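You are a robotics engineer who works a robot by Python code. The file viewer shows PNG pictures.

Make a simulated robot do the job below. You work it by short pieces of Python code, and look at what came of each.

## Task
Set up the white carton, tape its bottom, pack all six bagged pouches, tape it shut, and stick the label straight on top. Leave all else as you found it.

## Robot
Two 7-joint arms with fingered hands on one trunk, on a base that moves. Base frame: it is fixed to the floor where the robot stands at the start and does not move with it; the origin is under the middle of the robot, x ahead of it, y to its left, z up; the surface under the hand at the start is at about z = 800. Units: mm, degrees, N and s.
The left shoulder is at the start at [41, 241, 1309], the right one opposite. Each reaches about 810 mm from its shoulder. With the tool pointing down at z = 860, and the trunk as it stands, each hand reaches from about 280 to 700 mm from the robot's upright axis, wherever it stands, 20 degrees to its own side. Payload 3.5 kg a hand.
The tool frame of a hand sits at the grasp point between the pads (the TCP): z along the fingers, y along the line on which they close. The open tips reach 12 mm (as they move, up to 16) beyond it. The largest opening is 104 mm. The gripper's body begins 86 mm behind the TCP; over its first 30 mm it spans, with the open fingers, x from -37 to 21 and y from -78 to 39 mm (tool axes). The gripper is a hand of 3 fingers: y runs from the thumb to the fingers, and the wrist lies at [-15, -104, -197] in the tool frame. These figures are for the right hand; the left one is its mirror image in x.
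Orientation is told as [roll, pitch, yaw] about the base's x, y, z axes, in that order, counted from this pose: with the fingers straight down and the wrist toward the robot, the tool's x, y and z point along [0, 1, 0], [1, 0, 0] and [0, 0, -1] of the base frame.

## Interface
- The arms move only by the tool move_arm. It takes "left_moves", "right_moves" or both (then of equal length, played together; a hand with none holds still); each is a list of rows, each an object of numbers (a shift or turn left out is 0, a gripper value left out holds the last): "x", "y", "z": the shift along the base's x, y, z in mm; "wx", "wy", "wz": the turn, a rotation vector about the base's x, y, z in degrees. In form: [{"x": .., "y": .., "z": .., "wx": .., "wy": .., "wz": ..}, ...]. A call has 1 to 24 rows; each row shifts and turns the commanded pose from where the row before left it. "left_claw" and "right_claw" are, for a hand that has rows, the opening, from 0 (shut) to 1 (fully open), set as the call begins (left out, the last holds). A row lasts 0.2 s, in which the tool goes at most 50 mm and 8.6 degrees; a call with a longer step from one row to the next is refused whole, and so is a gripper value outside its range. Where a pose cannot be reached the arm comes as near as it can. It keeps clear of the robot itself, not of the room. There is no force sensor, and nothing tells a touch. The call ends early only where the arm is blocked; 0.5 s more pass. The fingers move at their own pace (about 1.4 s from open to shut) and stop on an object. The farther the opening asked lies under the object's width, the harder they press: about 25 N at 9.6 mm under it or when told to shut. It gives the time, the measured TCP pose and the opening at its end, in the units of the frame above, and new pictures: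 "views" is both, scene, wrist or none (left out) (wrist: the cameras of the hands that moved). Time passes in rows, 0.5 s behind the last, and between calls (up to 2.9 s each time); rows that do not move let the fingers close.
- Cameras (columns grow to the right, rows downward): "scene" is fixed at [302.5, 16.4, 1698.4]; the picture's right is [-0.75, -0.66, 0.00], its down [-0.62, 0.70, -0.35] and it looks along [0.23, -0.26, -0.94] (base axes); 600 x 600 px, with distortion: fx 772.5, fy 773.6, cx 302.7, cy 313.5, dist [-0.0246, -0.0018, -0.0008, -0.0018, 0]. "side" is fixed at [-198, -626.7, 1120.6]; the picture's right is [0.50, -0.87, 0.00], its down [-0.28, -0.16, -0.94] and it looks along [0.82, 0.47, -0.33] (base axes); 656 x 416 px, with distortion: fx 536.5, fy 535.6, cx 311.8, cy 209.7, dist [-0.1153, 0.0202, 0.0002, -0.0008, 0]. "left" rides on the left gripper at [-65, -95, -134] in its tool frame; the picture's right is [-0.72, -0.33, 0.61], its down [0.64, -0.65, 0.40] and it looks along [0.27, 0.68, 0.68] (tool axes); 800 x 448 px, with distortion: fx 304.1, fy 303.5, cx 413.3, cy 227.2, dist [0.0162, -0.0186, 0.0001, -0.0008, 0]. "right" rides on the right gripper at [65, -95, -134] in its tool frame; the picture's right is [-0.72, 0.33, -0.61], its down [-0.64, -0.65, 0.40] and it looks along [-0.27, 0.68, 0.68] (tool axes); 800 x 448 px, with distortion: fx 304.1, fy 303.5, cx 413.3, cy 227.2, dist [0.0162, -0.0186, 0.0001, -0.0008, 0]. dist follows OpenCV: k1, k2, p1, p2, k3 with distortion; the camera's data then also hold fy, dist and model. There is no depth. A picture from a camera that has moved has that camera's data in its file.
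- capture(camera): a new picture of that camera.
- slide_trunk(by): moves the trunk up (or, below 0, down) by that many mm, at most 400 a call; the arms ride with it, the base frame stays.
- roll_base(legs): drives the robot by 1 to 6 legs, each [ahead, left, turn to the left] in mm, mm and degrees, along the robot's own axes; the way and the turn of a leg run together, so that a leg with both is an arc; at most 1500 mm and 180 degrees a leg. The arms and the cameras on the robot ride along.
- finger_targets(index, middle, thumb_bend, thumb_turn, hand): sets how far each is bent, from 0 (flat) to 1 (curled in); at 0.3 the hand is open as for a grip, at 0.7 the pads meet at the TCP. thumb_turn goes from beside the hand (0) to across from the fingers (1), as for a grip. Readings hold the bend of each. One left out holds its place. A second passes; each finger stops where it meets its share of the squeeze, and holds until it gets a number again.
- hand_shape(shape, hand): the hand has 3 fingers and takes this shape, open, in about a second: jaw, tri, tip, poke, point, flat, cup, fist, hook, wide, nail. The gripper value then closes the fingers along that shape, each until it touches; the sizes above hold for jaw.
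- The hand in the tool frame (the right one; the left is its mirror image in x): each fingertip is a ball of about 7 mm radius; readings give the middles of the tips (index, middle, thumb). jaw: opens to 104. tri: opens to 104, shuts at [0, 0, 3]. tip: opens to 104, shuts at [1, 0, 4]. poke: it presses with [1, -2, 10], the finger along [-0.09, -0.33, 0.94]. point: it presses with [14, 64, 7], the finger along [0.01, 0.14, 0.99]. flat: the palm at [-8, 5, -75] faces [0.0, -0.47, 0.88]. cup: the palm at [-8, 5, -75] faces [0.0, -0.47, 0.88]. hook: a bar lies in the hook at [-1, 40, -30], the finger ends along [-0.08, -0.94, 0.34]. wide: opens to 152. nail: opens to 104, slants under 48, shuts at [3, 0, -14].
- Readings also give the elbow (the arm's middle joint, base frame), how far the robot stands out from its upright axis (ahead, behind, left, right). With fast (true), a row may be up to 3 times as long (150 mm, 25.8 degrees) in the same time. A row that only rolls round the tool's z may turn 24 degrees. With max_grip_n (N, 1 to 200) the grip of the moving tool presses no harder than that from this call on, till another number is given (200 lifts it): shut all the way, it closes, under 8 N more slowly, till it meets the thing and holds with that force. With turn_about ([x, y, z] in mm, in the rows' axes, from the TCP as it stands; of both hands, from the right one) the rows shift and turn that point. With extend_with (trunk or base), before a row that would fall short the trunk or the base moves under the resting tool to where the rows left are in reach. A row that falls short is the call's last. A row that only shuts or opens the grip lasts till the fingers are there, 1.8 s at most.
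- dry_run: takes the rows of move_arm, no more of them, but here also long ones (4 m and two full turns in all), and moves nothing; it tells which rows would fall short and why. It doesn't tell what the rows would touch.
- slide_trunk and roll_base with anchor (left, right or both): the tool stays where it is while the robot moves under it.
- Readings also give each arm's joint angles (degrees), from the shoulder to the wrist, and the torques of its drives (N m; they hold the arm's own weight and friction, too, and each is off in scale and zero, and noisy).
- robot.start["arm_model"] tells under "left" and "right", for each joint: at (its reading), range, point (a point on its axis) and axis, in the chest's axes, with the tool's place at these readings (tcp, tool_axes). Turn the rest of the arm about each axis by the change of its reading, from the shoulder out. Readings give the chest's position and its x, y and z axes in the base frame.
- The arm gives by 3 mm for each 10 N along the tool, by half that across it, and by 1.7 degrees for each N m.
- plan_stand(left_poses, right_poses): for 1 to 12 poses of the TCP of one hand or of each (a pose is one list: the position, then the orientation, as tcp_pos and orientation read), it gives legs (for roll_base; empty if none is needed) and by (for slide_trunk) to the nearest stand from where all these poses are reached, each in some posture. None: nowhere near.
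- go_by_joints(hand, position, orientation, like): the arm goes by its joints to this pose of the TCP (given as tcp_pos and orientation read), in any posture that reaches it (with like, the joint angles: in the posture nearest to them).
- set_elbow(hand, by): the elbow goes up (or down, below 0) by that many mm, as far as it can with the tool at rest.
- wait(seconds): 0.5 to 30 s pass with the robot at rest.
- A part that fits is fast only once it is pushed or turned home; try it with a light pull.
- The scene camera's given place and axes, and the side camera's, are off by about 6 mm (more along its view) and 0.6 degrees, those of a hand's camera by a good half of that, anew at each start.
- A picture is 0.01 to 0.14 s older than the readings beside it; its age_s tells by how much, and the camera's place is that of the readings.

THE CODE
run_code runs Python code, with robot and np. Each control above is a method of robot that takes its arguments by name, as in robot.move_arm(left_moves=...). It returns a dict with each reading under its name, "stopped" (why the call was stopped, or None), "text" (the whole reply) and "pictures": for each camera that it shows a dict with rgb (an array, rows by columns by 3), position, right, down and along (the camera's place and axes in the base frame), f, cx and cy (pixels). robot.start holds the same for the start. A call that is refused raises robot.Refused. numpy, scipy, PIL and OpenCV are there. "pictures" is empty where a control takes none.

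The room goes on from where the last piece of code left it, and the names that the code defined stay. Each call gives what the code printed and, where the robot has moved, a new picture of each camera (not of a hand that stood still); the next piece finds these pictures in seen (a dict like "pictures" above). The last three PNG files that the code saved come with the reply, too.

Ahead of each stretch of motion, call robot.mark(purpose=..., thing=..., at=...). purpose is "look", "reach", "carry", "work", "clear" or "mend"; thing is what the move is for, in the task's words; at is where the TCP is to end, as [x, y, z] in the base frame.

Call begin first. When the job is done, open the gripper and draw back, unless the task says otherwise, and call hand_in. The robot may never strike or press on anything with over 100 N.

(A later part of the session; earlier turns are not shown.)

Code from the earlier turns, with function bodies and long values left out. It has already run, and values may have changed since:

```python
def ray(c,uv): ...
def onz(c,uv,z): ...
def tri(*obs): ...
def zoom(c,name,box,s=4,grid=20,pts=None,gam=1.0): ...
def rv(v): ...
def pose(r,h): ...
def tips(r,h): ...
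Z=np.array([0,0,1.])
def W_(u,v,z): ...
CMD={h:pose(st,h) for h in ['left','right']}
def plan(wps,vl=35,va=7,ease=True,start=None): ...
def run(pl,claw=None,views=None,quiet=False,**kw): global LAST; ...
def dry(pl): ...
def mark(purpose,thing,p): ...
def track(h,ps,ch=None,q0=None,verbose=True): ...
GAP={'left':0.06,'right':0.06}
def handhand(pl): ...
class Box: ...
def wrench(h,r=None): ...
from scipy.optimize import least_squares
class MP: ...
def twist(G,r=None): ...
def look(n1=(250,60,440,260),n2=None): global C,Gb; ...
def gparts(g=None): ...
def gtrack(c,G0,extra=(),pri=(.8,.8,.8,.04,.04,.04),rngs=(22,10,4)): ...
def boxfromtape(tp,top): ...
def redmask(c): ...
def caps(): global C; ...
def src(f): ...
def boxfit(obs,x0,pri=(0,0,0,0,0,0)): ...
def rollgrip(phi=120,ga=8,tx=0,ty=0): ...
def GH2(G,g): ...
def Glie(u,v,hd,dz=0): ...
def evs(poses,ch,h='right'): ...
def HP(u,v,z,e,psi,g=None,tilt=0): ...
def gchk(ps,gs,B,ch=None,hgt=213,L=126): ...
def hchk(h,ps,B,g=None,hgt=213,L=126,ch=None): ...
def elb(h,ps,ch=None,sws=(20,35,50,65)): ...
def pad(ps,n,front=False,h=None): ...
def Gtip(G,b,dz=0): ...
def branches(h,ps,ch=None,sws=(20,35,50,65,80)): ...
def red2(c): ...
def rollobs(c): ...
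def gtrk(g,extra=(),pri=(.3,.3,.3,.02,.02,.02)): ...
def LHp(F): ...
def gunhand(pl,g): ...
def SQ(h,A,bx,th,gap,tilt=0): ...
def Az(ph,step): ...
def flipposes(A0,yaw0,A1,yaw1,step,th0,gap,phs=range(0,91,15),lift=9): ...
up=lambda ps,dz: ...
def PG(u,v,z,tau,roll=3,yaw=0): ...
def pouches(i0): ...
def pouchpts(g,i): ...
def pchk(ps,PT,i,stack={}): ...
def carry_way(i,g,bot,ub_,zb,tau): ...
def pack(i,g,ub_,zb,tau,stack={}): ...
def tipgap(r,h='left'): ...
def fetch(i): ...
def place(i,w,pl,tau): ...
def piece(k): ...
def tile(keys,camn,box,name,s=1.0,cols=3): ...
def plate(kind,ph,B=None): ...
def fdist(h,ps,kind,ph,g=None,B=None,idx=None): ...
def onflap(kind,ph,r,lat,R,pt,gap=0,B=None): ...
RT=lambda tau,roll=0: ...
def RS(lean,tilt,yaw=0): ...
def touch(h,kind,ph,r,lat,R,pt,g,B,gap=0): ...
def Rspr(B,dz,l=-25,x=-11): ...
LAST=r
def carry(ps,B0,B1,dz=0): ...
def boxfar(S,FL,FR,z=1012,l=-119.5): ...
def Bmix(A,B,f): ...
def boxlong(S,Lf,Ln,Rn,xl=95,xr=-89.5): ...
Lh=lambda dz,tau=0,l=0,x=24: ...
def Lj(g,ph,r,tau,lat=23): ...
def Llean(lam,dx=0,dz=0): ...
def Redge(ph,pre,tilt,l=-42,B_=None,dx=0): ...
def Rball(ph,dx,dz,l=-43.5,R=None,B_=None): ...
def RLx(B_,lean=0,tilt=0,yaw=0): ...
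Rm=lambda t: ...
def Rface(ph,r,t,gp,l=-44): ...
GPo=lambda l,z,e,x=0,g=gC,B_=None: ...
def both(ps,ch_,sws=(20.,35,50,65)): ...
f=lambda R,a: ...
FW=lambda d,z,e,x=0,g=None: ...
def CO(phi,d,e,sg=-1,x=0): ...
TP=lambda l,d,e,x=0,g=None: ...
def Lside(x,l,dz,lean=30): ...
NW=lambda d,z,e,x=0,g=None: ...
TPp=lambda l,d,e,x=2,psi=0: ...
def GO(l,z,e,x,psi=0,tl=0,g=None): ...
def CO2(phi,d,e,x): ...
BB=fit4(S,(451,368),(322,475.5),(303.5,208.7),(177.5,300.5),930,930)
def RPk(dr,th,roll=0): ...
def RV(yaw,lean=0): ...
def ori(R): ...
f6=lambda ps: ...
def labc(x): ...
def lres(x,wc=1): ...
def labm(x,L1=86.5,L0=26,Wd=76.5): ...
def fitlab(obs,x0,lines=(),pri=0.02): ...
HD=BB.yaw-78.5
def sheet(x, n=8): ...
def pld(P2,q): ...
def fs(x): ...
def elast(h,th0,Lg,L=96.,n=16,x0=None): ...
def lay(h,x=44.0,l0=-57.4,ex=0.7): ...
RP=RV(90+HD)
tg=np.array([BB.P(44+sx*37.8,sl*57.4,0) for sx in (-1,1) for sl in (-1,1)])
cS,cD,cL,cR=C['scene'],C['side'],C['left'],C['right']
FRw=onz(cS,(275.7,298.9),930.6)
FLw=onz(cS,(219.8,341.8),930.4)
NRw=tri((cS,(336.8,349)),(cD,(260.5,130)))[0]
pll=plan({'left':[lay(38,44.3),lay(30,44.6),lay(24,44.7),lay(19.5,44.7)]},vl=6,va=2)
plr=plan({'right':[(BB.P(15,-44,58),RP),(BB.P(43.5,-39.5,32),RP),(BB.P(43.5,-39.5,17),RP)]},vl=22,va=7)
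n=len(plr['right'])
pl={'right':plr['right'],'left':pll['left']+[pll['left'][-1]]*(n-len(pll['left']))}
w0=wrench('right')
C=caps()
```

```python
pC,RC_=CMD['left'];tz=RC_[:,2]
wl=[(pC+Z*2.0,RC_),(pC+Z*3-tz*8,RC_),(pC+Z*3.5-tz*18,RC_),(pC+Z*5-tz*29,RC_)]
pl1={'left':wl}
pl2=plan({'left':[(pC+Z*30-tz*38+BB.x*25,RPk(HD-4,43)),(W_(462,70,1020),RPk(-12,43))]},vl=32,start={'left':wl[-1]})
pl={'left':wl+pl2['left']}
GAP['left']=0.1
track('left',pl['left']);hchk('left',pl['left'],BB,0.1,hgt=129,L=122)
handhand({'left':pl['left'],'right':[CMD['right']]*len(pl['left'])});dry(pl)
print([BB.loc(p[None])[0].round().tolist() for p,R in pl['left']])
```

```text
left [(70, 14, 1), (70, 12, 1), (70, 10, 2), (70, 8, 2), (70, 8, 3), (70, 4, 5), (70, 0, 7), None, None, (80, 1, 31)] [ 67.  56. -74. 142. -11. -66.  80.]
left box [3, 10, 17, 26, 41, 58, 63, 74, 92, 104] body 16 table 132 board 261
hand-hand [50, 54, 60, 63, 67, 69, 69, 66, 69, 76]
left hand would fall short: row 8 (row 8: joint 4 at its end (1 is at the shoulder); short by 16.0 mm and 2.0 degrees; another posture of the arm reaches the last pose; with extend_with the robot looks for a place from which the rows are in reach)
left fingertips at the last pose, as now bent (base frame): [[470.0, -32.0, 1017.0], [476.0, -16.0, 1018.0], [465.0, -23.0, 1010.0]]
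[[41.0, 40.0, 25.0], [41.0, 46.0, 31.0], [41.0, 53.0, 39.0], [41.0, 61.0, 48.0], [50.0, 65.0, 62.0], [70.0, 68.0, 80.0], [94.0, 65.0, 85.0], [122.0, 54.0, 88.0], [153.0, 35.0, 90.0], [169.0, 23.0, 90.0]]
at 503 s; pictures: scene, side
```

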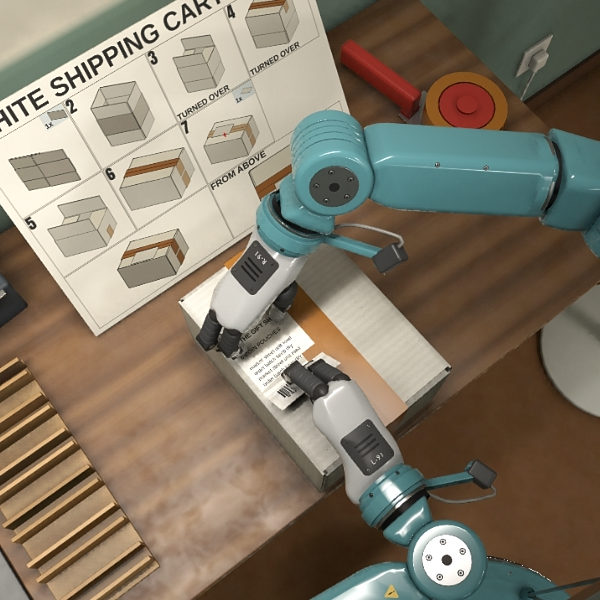

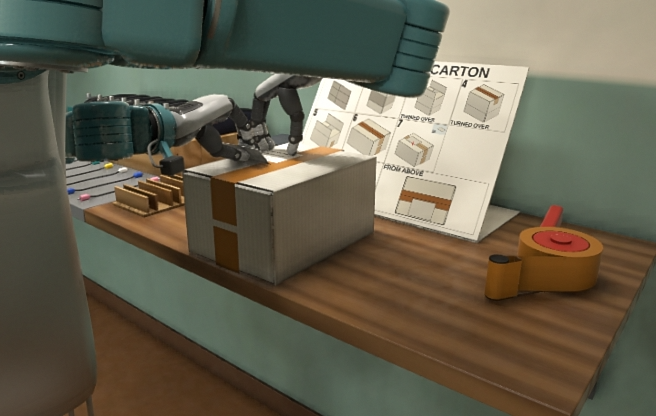

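```python
pl={'left':wl+[(pC+Z*14-tz*33+BB.x*8,rv(BB.x*3)@RC_)]}
track('left',pl['left'])
mark('clear','label',pl['left'][-1][0])
r=run(pl,claw={'left':0.09})
C=caps()
zoom(C['scene'],'a.png',(190,260,370,430),7,10,pts=tg,gam=1.6)
zoom(C['side'],'b.png',(190,70,380,200),6,20)
zoom(C['right'],'c.png',(140,40,500,400),3,20)
print(wrench('right'),BB.loc(tips(LAST,'right')).round(1),BB.loc(tips(LAST,'left')).round(1))
```

```text
left [(70, 14, 1), (70, 12, 1), (70, 10, 2), (70, 8, 2), (70, 5, 5)] [  65.   16.  -86.  133.  -25. -109.   74.]
left uvz [426.83 -52.46 985.8 ] xyz [ 407.8 -136.5  985.8] err [ 0.25 -0.74 -3.45] [ 0.11  0.58 -0.01] gap 8.9 q [61, 16, -82, 133, -28, -107, 70]
(array([-0.9, -5.8, 19.3]), array([ 0.17, -0.08,  0.09])) [[ 66.9 -33.4   8.3]
 [ 67.9 -50.2   9. ]
 [ 18.3 -40.1   9.1]] [[42.3 56.4 59.4]
 [59.6 56.8 59.5]
 [48.8 68.9 50.6]]
at 505 s; pictures: scene, right, left, side, a.png, b.png, c.png
```

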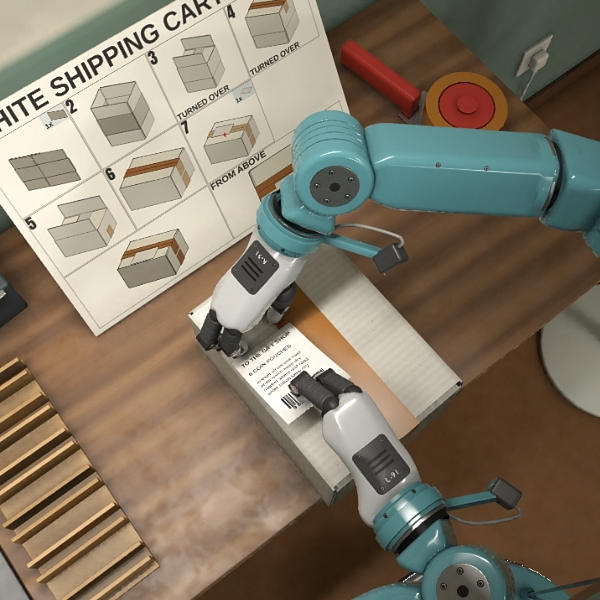

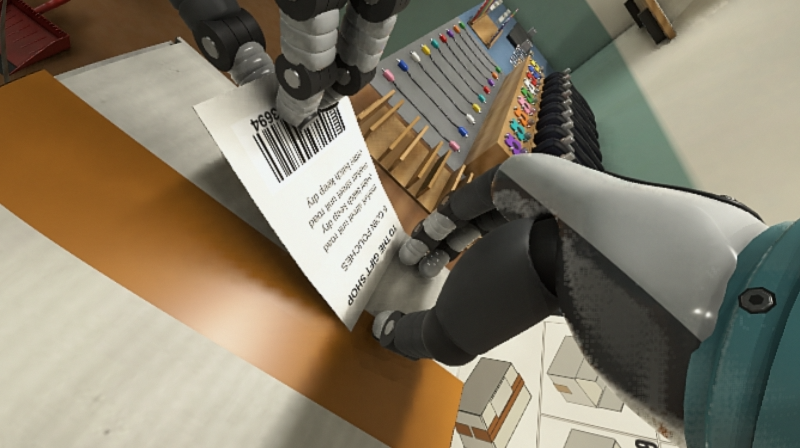

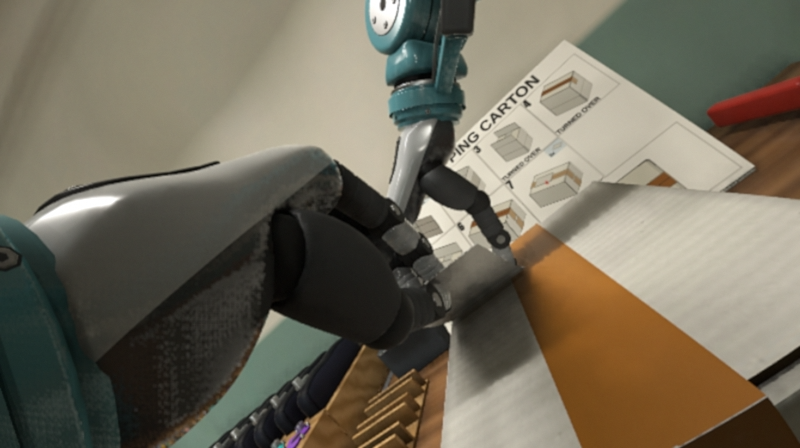

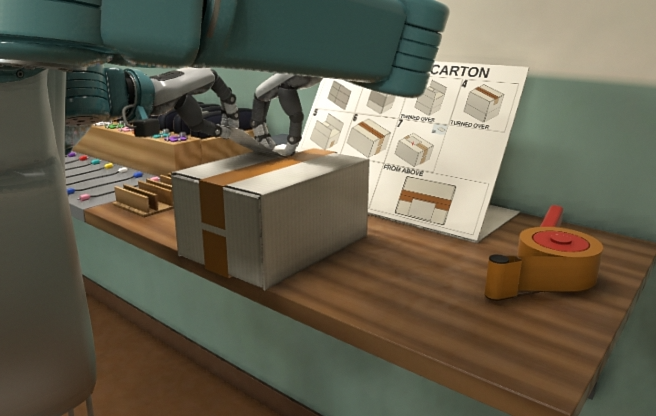

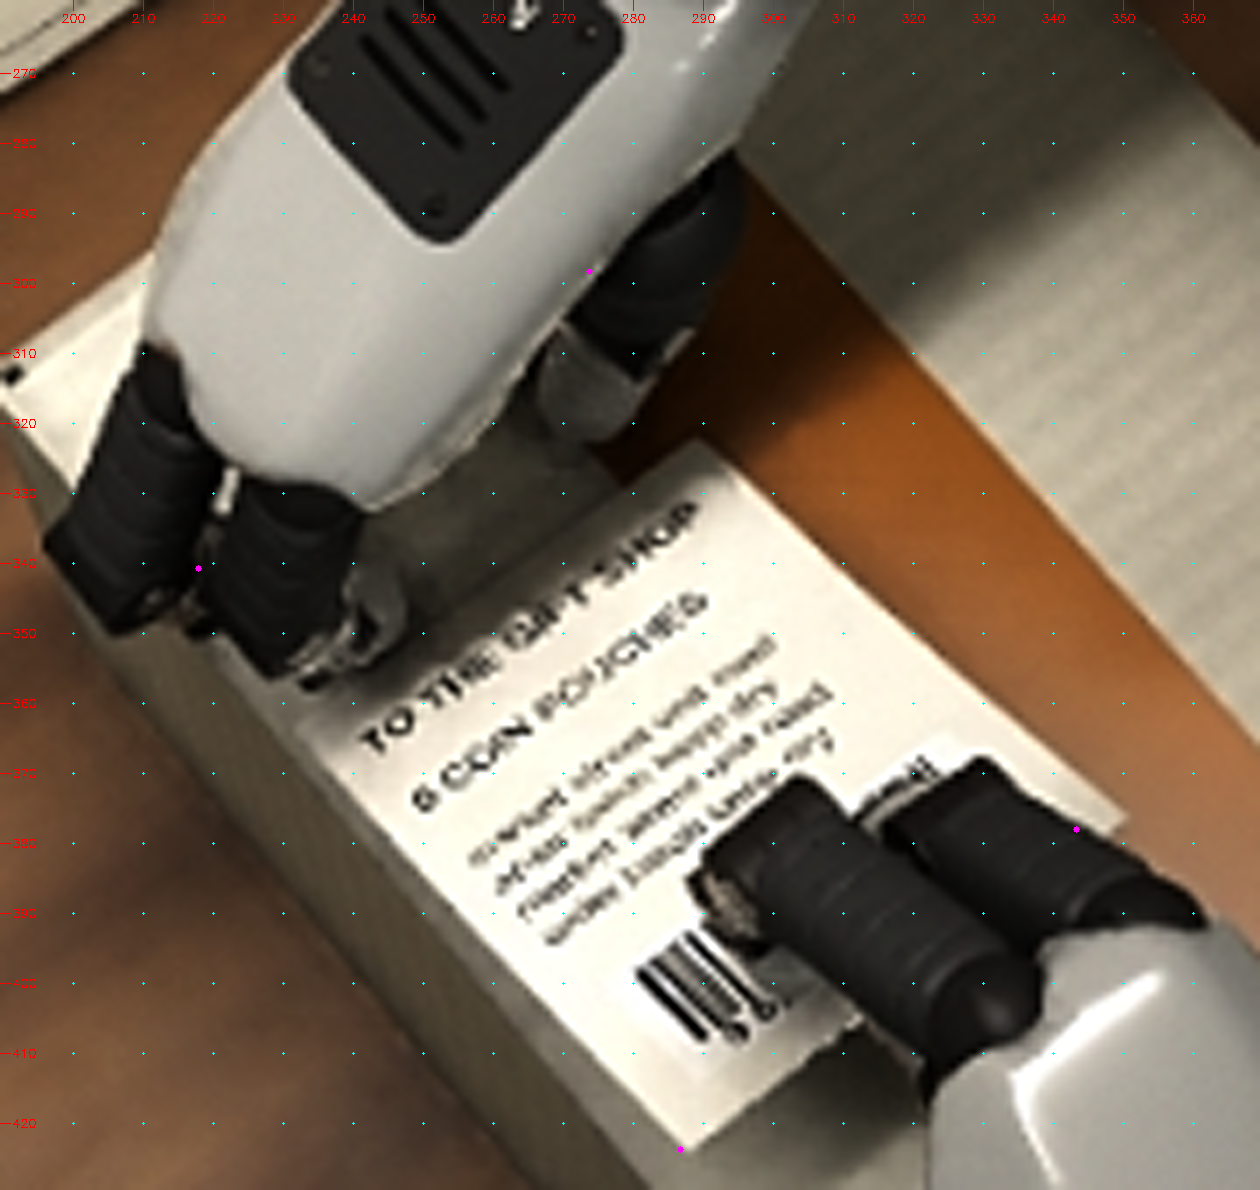

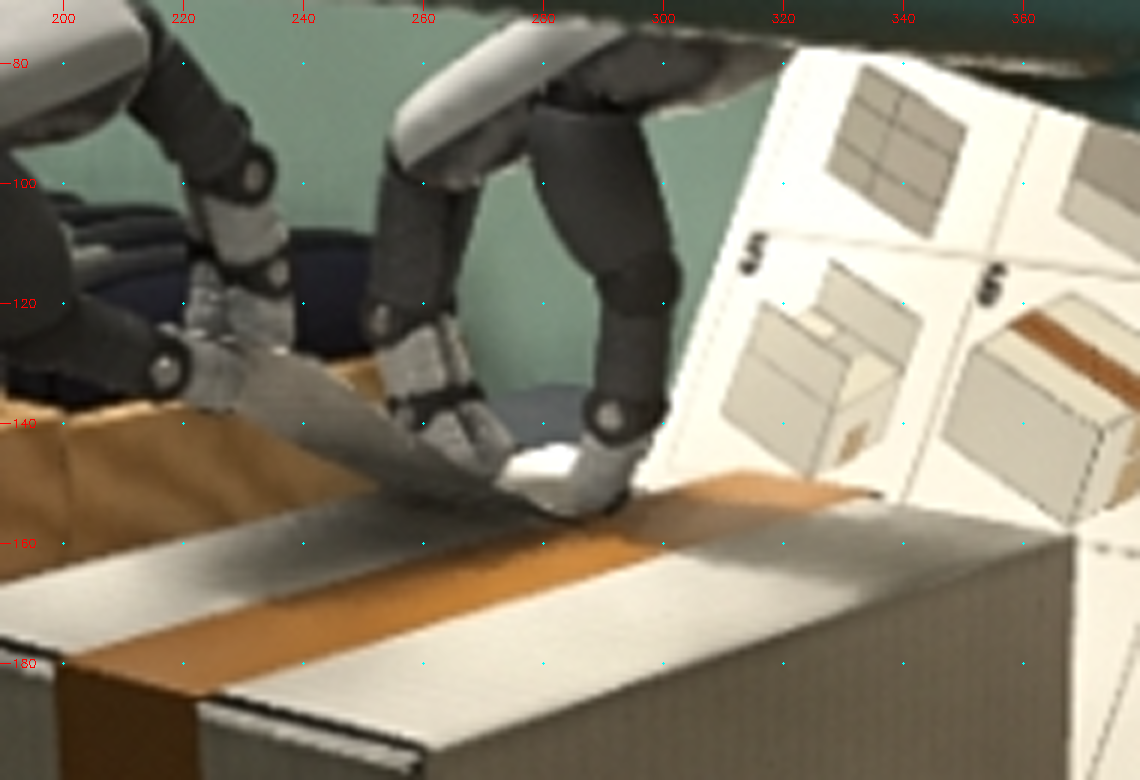

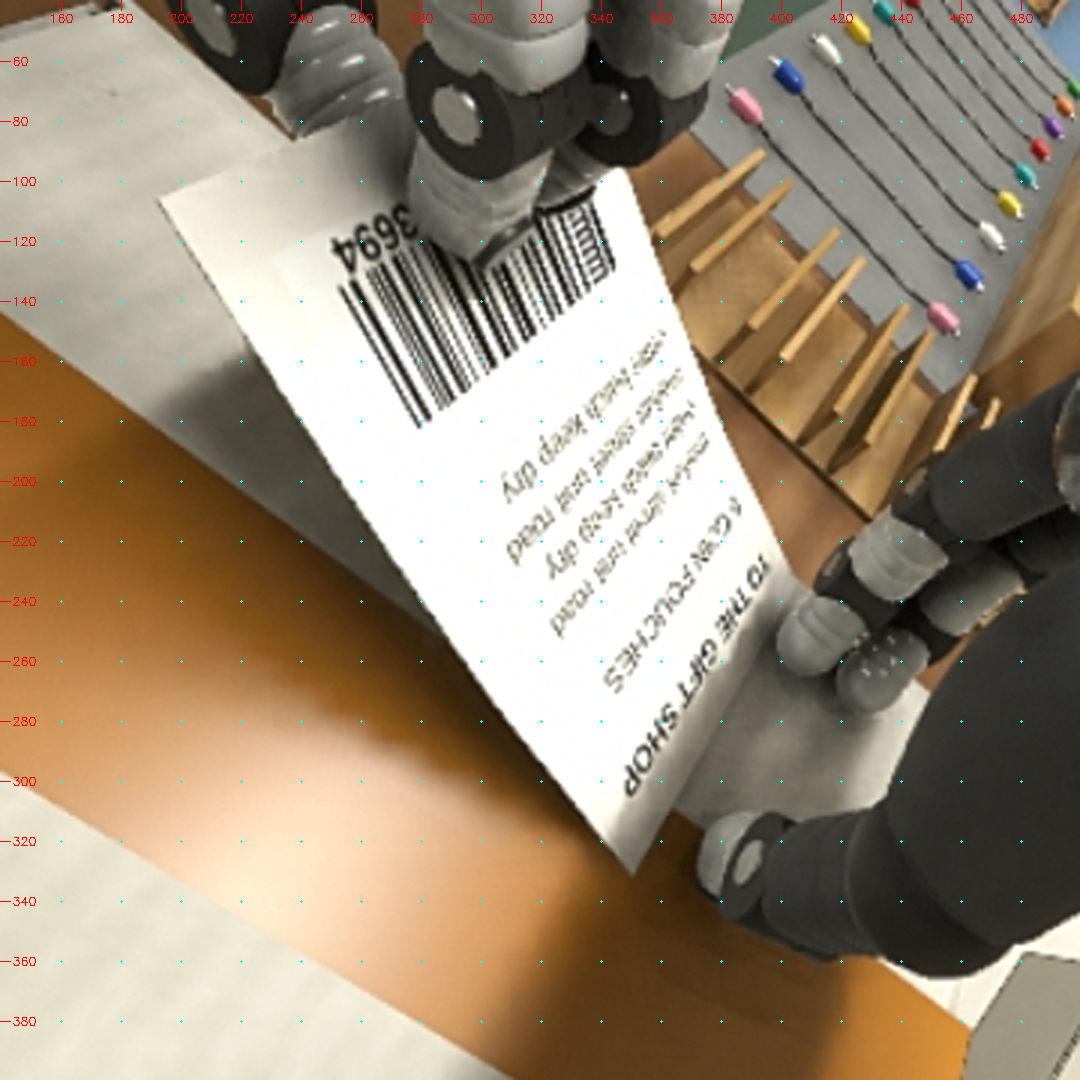

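```python
cS,cD,cL,cR=C['scene'],C['side'],C['left'],C['right']
zoom(cS,'a.png',(170,230,480,520),4,20)
zoom(cL,'b.png',(350,200,570,370),6,10,gam=0.7)
zoom(cD,'c.png',(195,95,305,170),11,10,gam=0.8)
print(LAST['left_fingertips'],LAST['left_bend'],wrench('left'),LAST['right_fingertips'],LAST['right_bend'])
```

```text
[[-6.3, 8.1, 2.6], [11.0, 7.5, 2.1], [-0.2, -7.2, 0.4]] [0.7, 0.7, 0.67, 1.0] (array([ -4.6,  -3.9, -16.3]), array([ 0.07,  0.34, -0.  ])) [[6.0, 24.3, 3.6], [-10.8, 25.2, 3.0], [-0.5, -24.3, 2.6]] [0.58, 0.56, 0.56, 1.0]
at 505 s; pictures: a.png, b.png, c.png
```

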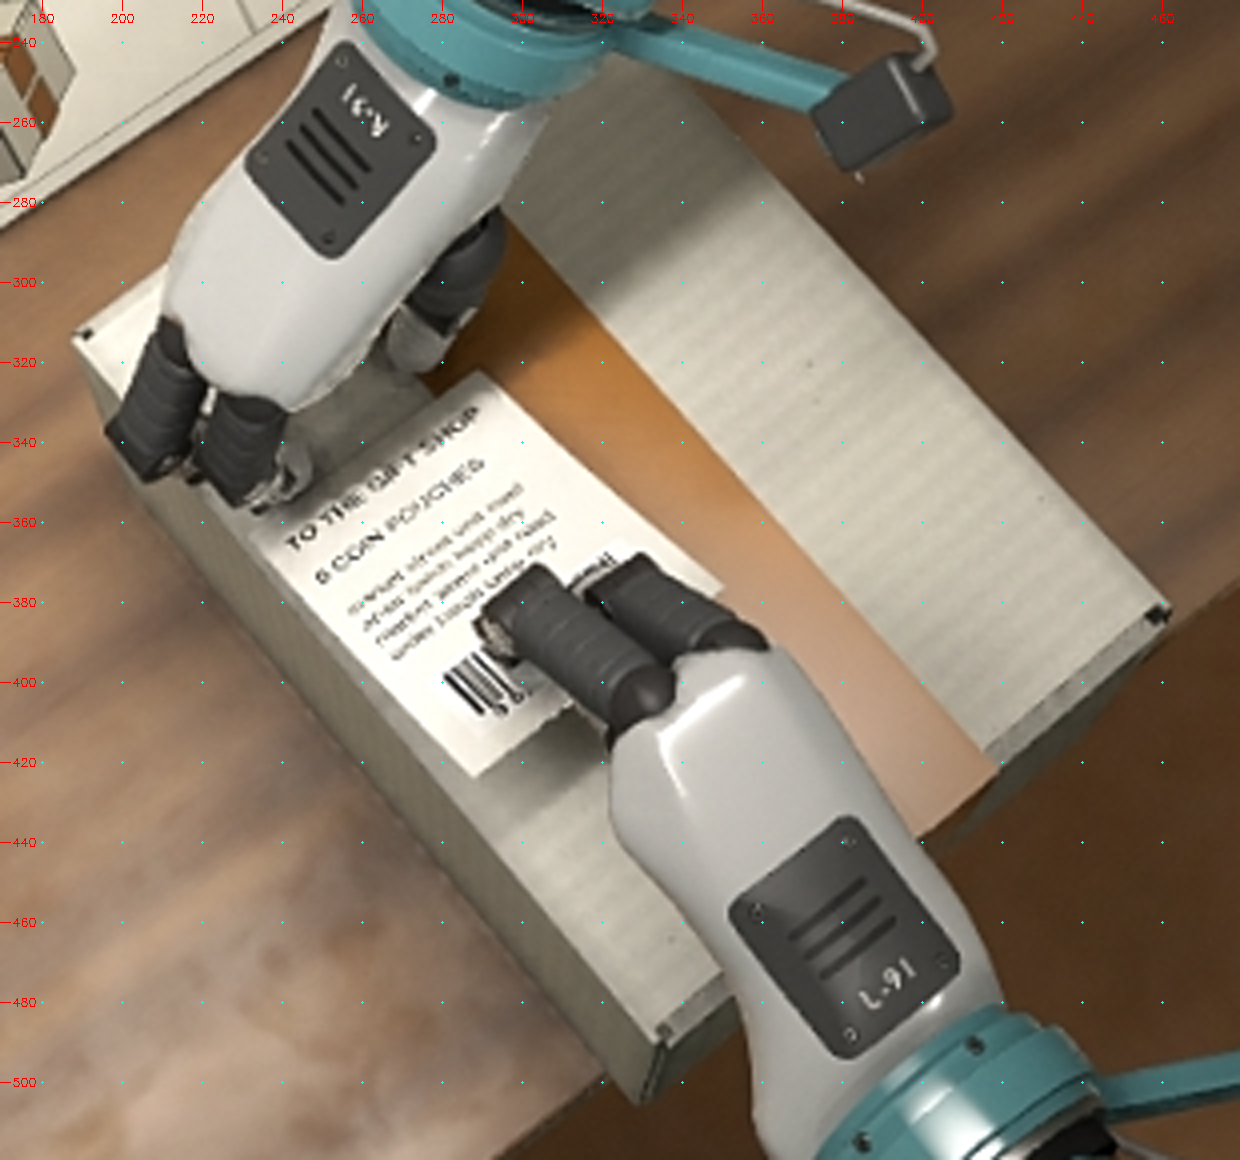

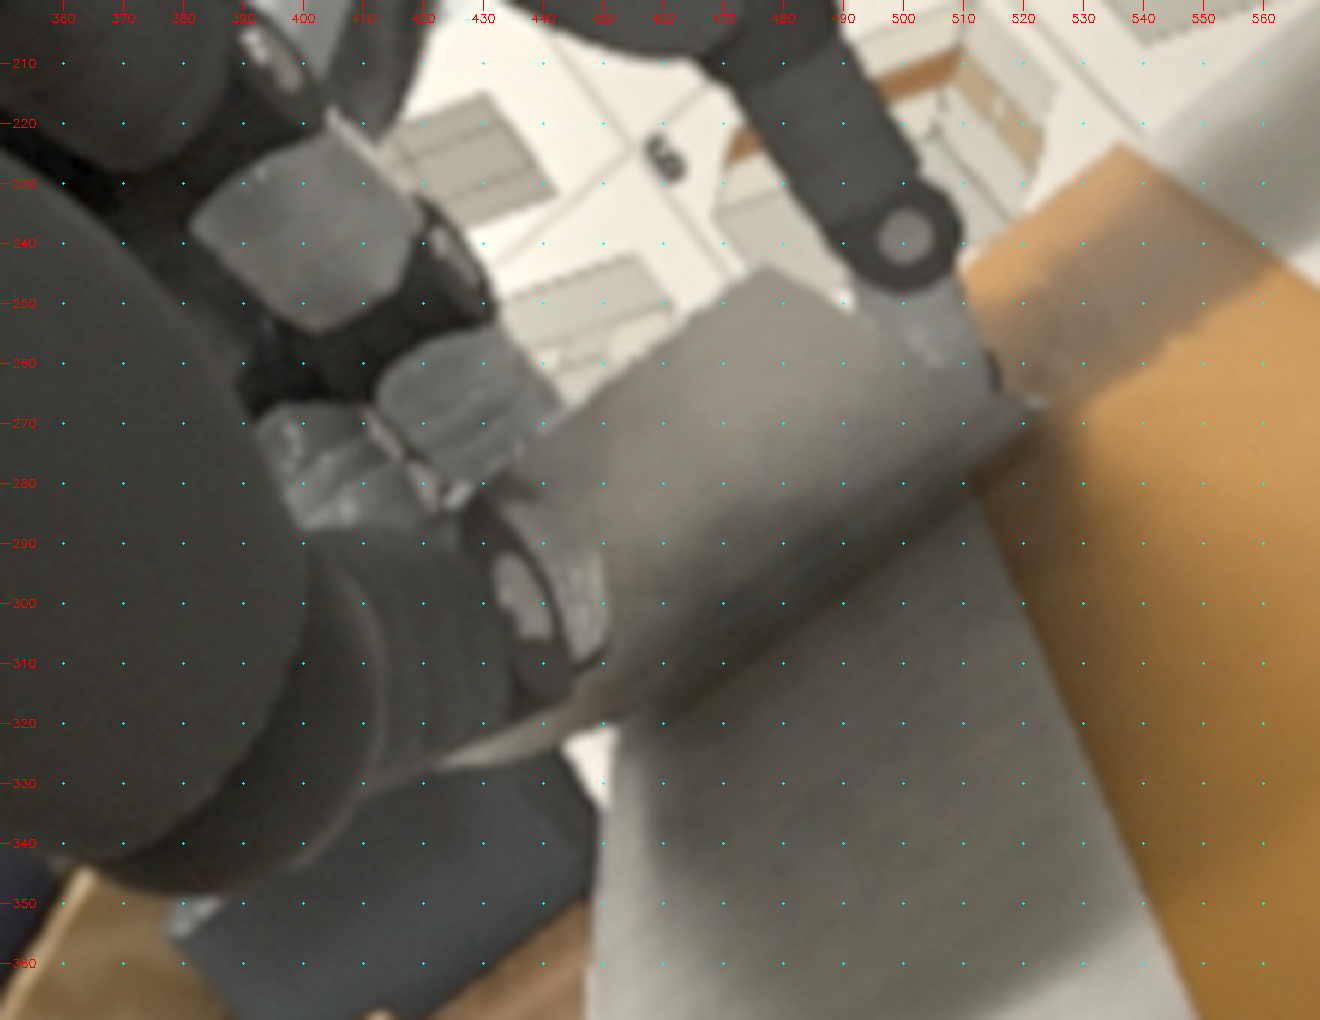

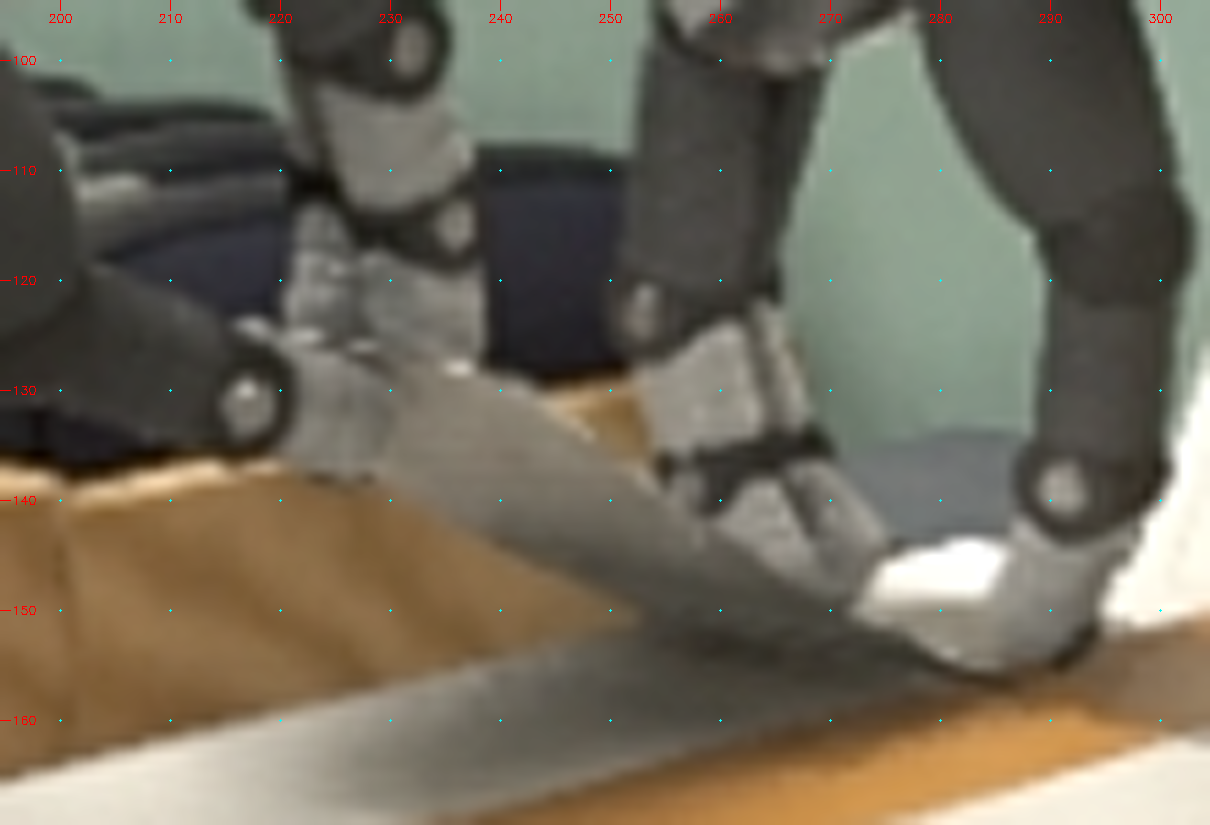

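```python
BO=BB
a_=[onz(cS,q,930) for q in [(187.2,314.2),(334.5,491.2),(462.3,382.8)]]
print(BO.loc(np.array(a_)).round(1))
def fb(x):
    B=Box(x[0],x[1],x[2],930);return (B.loc(np.array(a_))[:,:2]-[[87.3,-120.8],[87.4,120.5],[-87.3,120.7]]).ravel()
s_=least_squares(fb,[475,-98,81]);print(s_.x.round(2),s_.fun.round(1));B2=Box(*s_.x,930)
FRw=onz(cS,(289.3,321.7),930.6);FLw=onz(cS,(231.5,364),930.6)
NRw=tri((cS,(350.7,376.2)),(cD,(241.5,128.7)))
print(NRw, B2.loc(np.array([FRw,FLw,NRw[0],onz(cS,(288,423.7),NRw[0][2])])).round(1))
print('right cam',B2.loc(np.array([onz(cR,(351,331.5),930.6),tri((cR,(192.5,106)),(cS,(350.7,376.2)))[0],tri((cR,(351,331.5)),(cS,(289.3,321.7)))[0],tri((cR,(347.5,95.5)),(cS,(288,423.7)))[0]])).round(1))
print('tips L',B2.loc(tips(LAST,'left')).round(1),'R',B2.loc(tips(LAST,'right')).round(1))
```

```text
[[  88.9 -101.6    0. ]
 [  88.1  139.6    0. ]
 [ -85.8  140.2    0. ]]
[473.78 -97.81  81.29] [ 0.2 -0.1 -0.5 -0.2  0.3  0.3]
(array([ 395.93, -171.49,  988.46]), array([0.69, 0.69])) [[  9.  -45.1   0.6]
 [ 85.1 -47.1   0.6]
 [ 11.2  51.1  58.5]
 [ 87.3  49.1  58.5]]
right cam [[  5.8 -44.2   0.6]
 [ 10.6  52.2  56.6]
 [  8.  -46.3  -4.5]
 [ 86.8  39.6  42. ]]
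tips L [[41.1 37.2 59.4]
 [58.4 37.5 59.5]
 [47.6 49.6 50.6]] R [[ 65.6 -52.7   8.3]
 [ 66.5 -69.5   9. ]
 [ 17.  -59.3   9.1]]
at 505 s; pictures: none, as the robot has not moved
```

```python
p,R=pose(LAST,'left')
def ontool(c,q,x,p,R):
    o,v=ray(c,q);o=R.T@(o-p);v=R.T@v;return o+v*(x-o[0])/v[0]
for x in (-37,-35.5,-34): print(x,'before',ontool(cL,(466,232),x,p,R).round(1),'now',ontool(cL,(477.3,243.3),x,p,R).round(1),'far',ontool(cL,(524,266.5),x,p,R).round(1))
# a point on the near edge next to the thumb
print([ontool(cL,(430,280.5),x,p,R).round(1).tolist() for x in (-12,-9,-6,-3)])
print('scene/right NR in tool',(R.T@(tri((cR,(192.5,106)),(cS,(350.7,376.2)))[0]-p)).round(1),(R.T@(tri((cR,(192.5,106)),(cL,(477.3,243.3)))[0]-p)).round(1),tri((cR,(192.5,106)),(cL,(477.3,243.3)))[1])
zoom(cR,'a.png',(170,0,390,170),6,10,pts=tips(LAST,'left'))
zoom(cL,'b.png',(380,230,500,340),10,10,pts=tips(LAST,'left'),gam=0.6)
```

```text
-37 before [-37.   -0.3 -14.5] now [-37.   -3.9  -6.8] far [-37.   27.5 102.6]
-35.5 before [-35.5   5.5  -7.1] now [-35.5   1.7   1.2] far [-35.5  35.2 117.8]
-34 before [-34.   11.3   0.4] now [-34.    7.3   9.1] far [-34.   42.8 133. ]
[[-12.0, -12.6, -19.7], [-9.0, -7.9, -12.9], [-6.0, -3.1, -6.1], [-3.0, 1.6, 0.6]]
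scene/right NR in tool [-37.1  -4.   -5.3] [-37.5  -4.   -6.3] [0.69 0.69]
at 505 s; pictures: a.png, b.png
```

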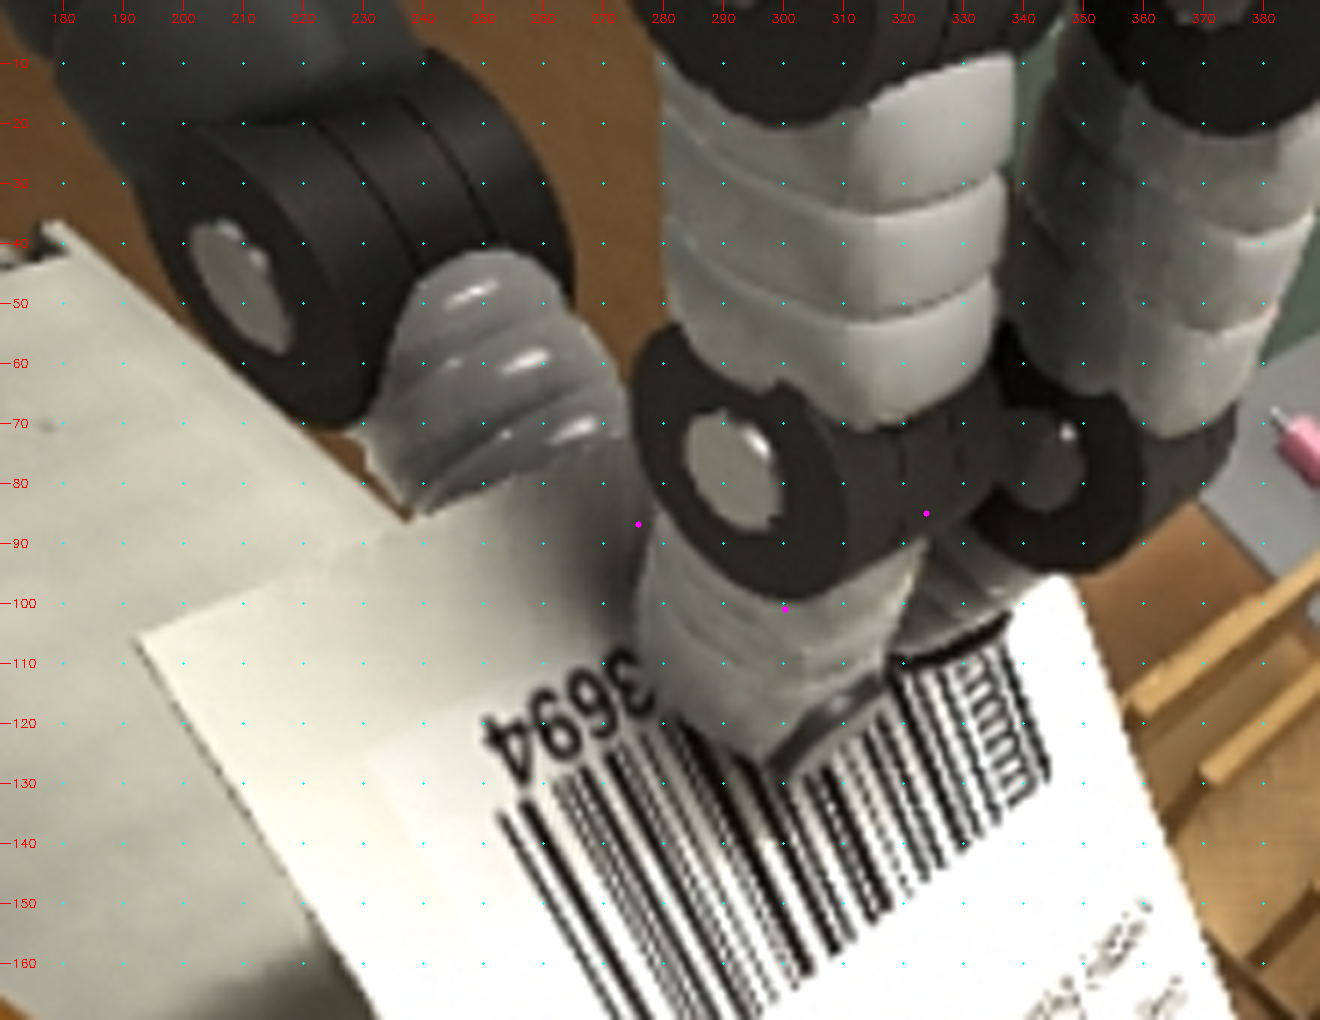

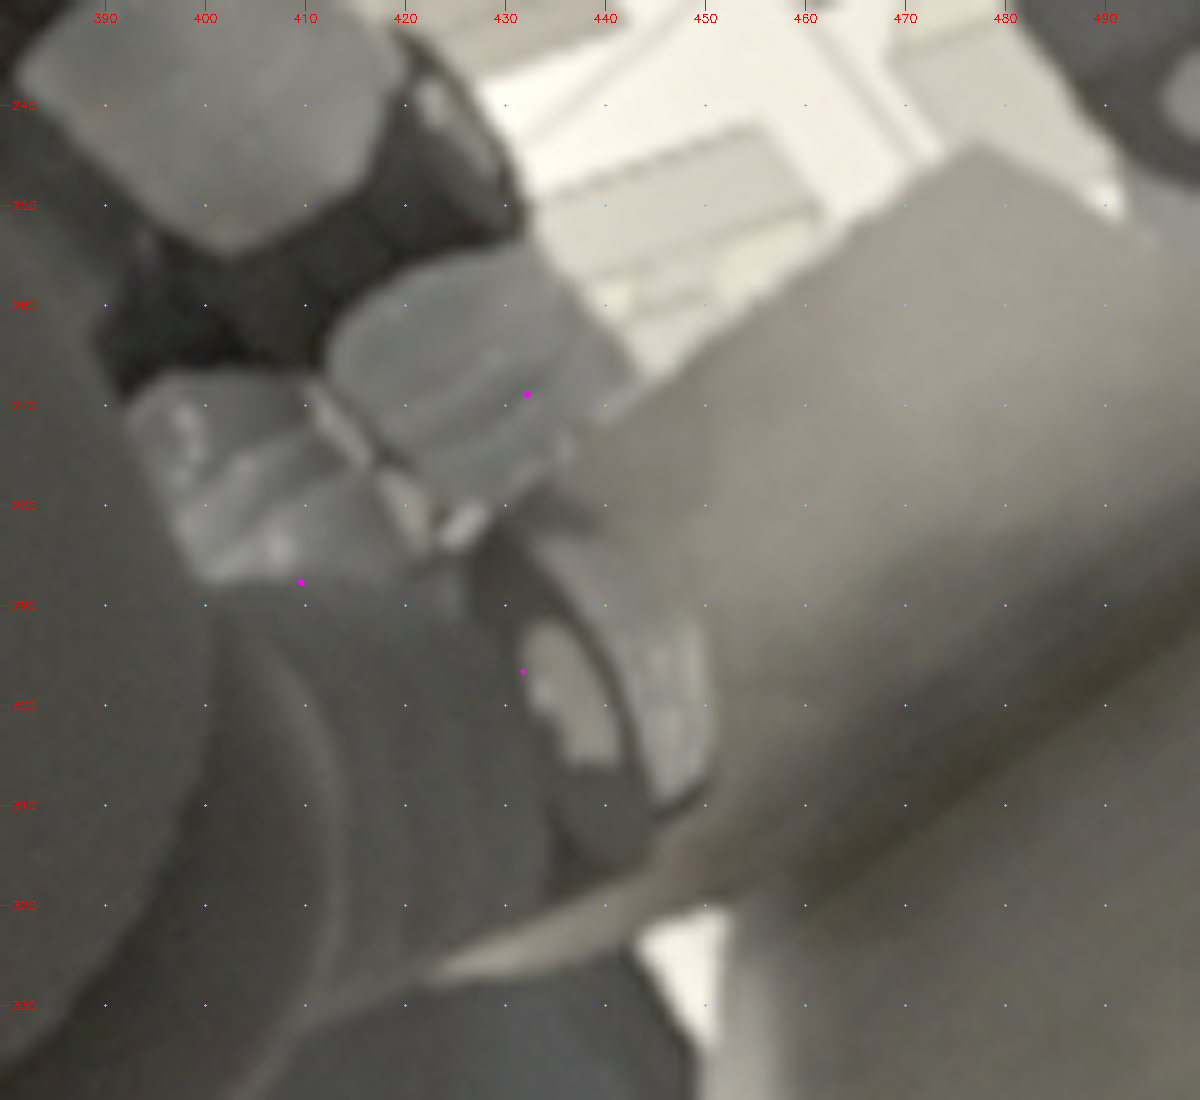

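```python
BB=B2;HD=BB.yaw-78.5
pC,RC_=CMD['left'];pR,RR=CMD['right']
RL2=rv(BB.x*-2)@rv(Z*1.3)@RC_
tl=(pC+BB.x*-5.4+BB.y*-1.7+Z*-20.5,RL2)
pll=[CMD['left']]*2+plan({'left':[(pC+BB.x*-4.5+BB.y*-0.5+Z*-8,rv(BB.x*-1)@rv(Z*1.1)@RC_),tl]},vl=5,va=2)['left']
RP=RV(90+HD)
plr=plan({'right':[(pR+Z*16,RR),(BB.P(43.5,-56,34),RP)]},vl=10,va=3)['right']
n=max(len(pll),len(plr));pl={'left':pll+[pll[-1]]*(n-len(pll)),'right':plr+[plr[-1]]*(n-len(plr))}
print(n);track('left',pl['left']);handhand(pl)
mark('mend','label',tl[0])
r=run(pl,claw={'left':0.0,'right':0.25})
C=caps()
tg=np.array([BB.P(43.7+sx*37.8,sl*57.4,0) for sx in (-1,1) for sl in (-1,1)])
zoom(C['scene'],'a.png',(200,280,380,450),7,10,pts=tg,gam=1.6)
zoom(C['side'],'b.png',(180,70,370,200),6,20)
zoom(C['right'],'c.png',(140,40,500,400),3,20,pts=tg)
print(BB.loc(tips(LAST,'right')).round(1),BB.loc(tips(LAST,'left')).round(1),LAST['left_fingertips'])
```

```text
8
left [(65, 8, 0), (65, 8, 0), (65, 8, 0), (65, 8, 1), (65, 8, 1), (65, 8, 0), (65, 9, 0), (65, 9, 0)] [  59.   15.  -86.  129.  -34. -105.   73.]
hand-hand [67, 67, 67, 67, 68, 68, 67, 67]
left uvz [429.26 -57.88 964.2 ] xyz [ 409.1 -142.3  964.2] err [ 0.69 -0.94 -4.55] [0.25 0.76 0.03] gap 0.0 q [52, 15, -80, 129, -37, -101, 67]
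right uvz [527.2  -51.22 963.8 ] xyz [ 506.4 -155.3  963.8] err [-0.3   0.49 -0.2 ] [-0.1   0.01  0.31] gap 37.3 q [92, 16, -75, 68, 102, -70, -40]
[[ 71.3 -49.9  29.9]
 [ 70.3 -66.   30.3]
 [ 16.7 -56.2  30.5]] [[35.9 36.7 33.7]
 [53.1 36.2 36.7]
 [42.4 45.  28.8]] [[-6.1, 3.8, 4.5], [11.1, 6.1, 2.8], [0.3, -5.6, 2.0]]
at 507 s; pictures: scene, right, left, side, a.png, b.png, c.png
```

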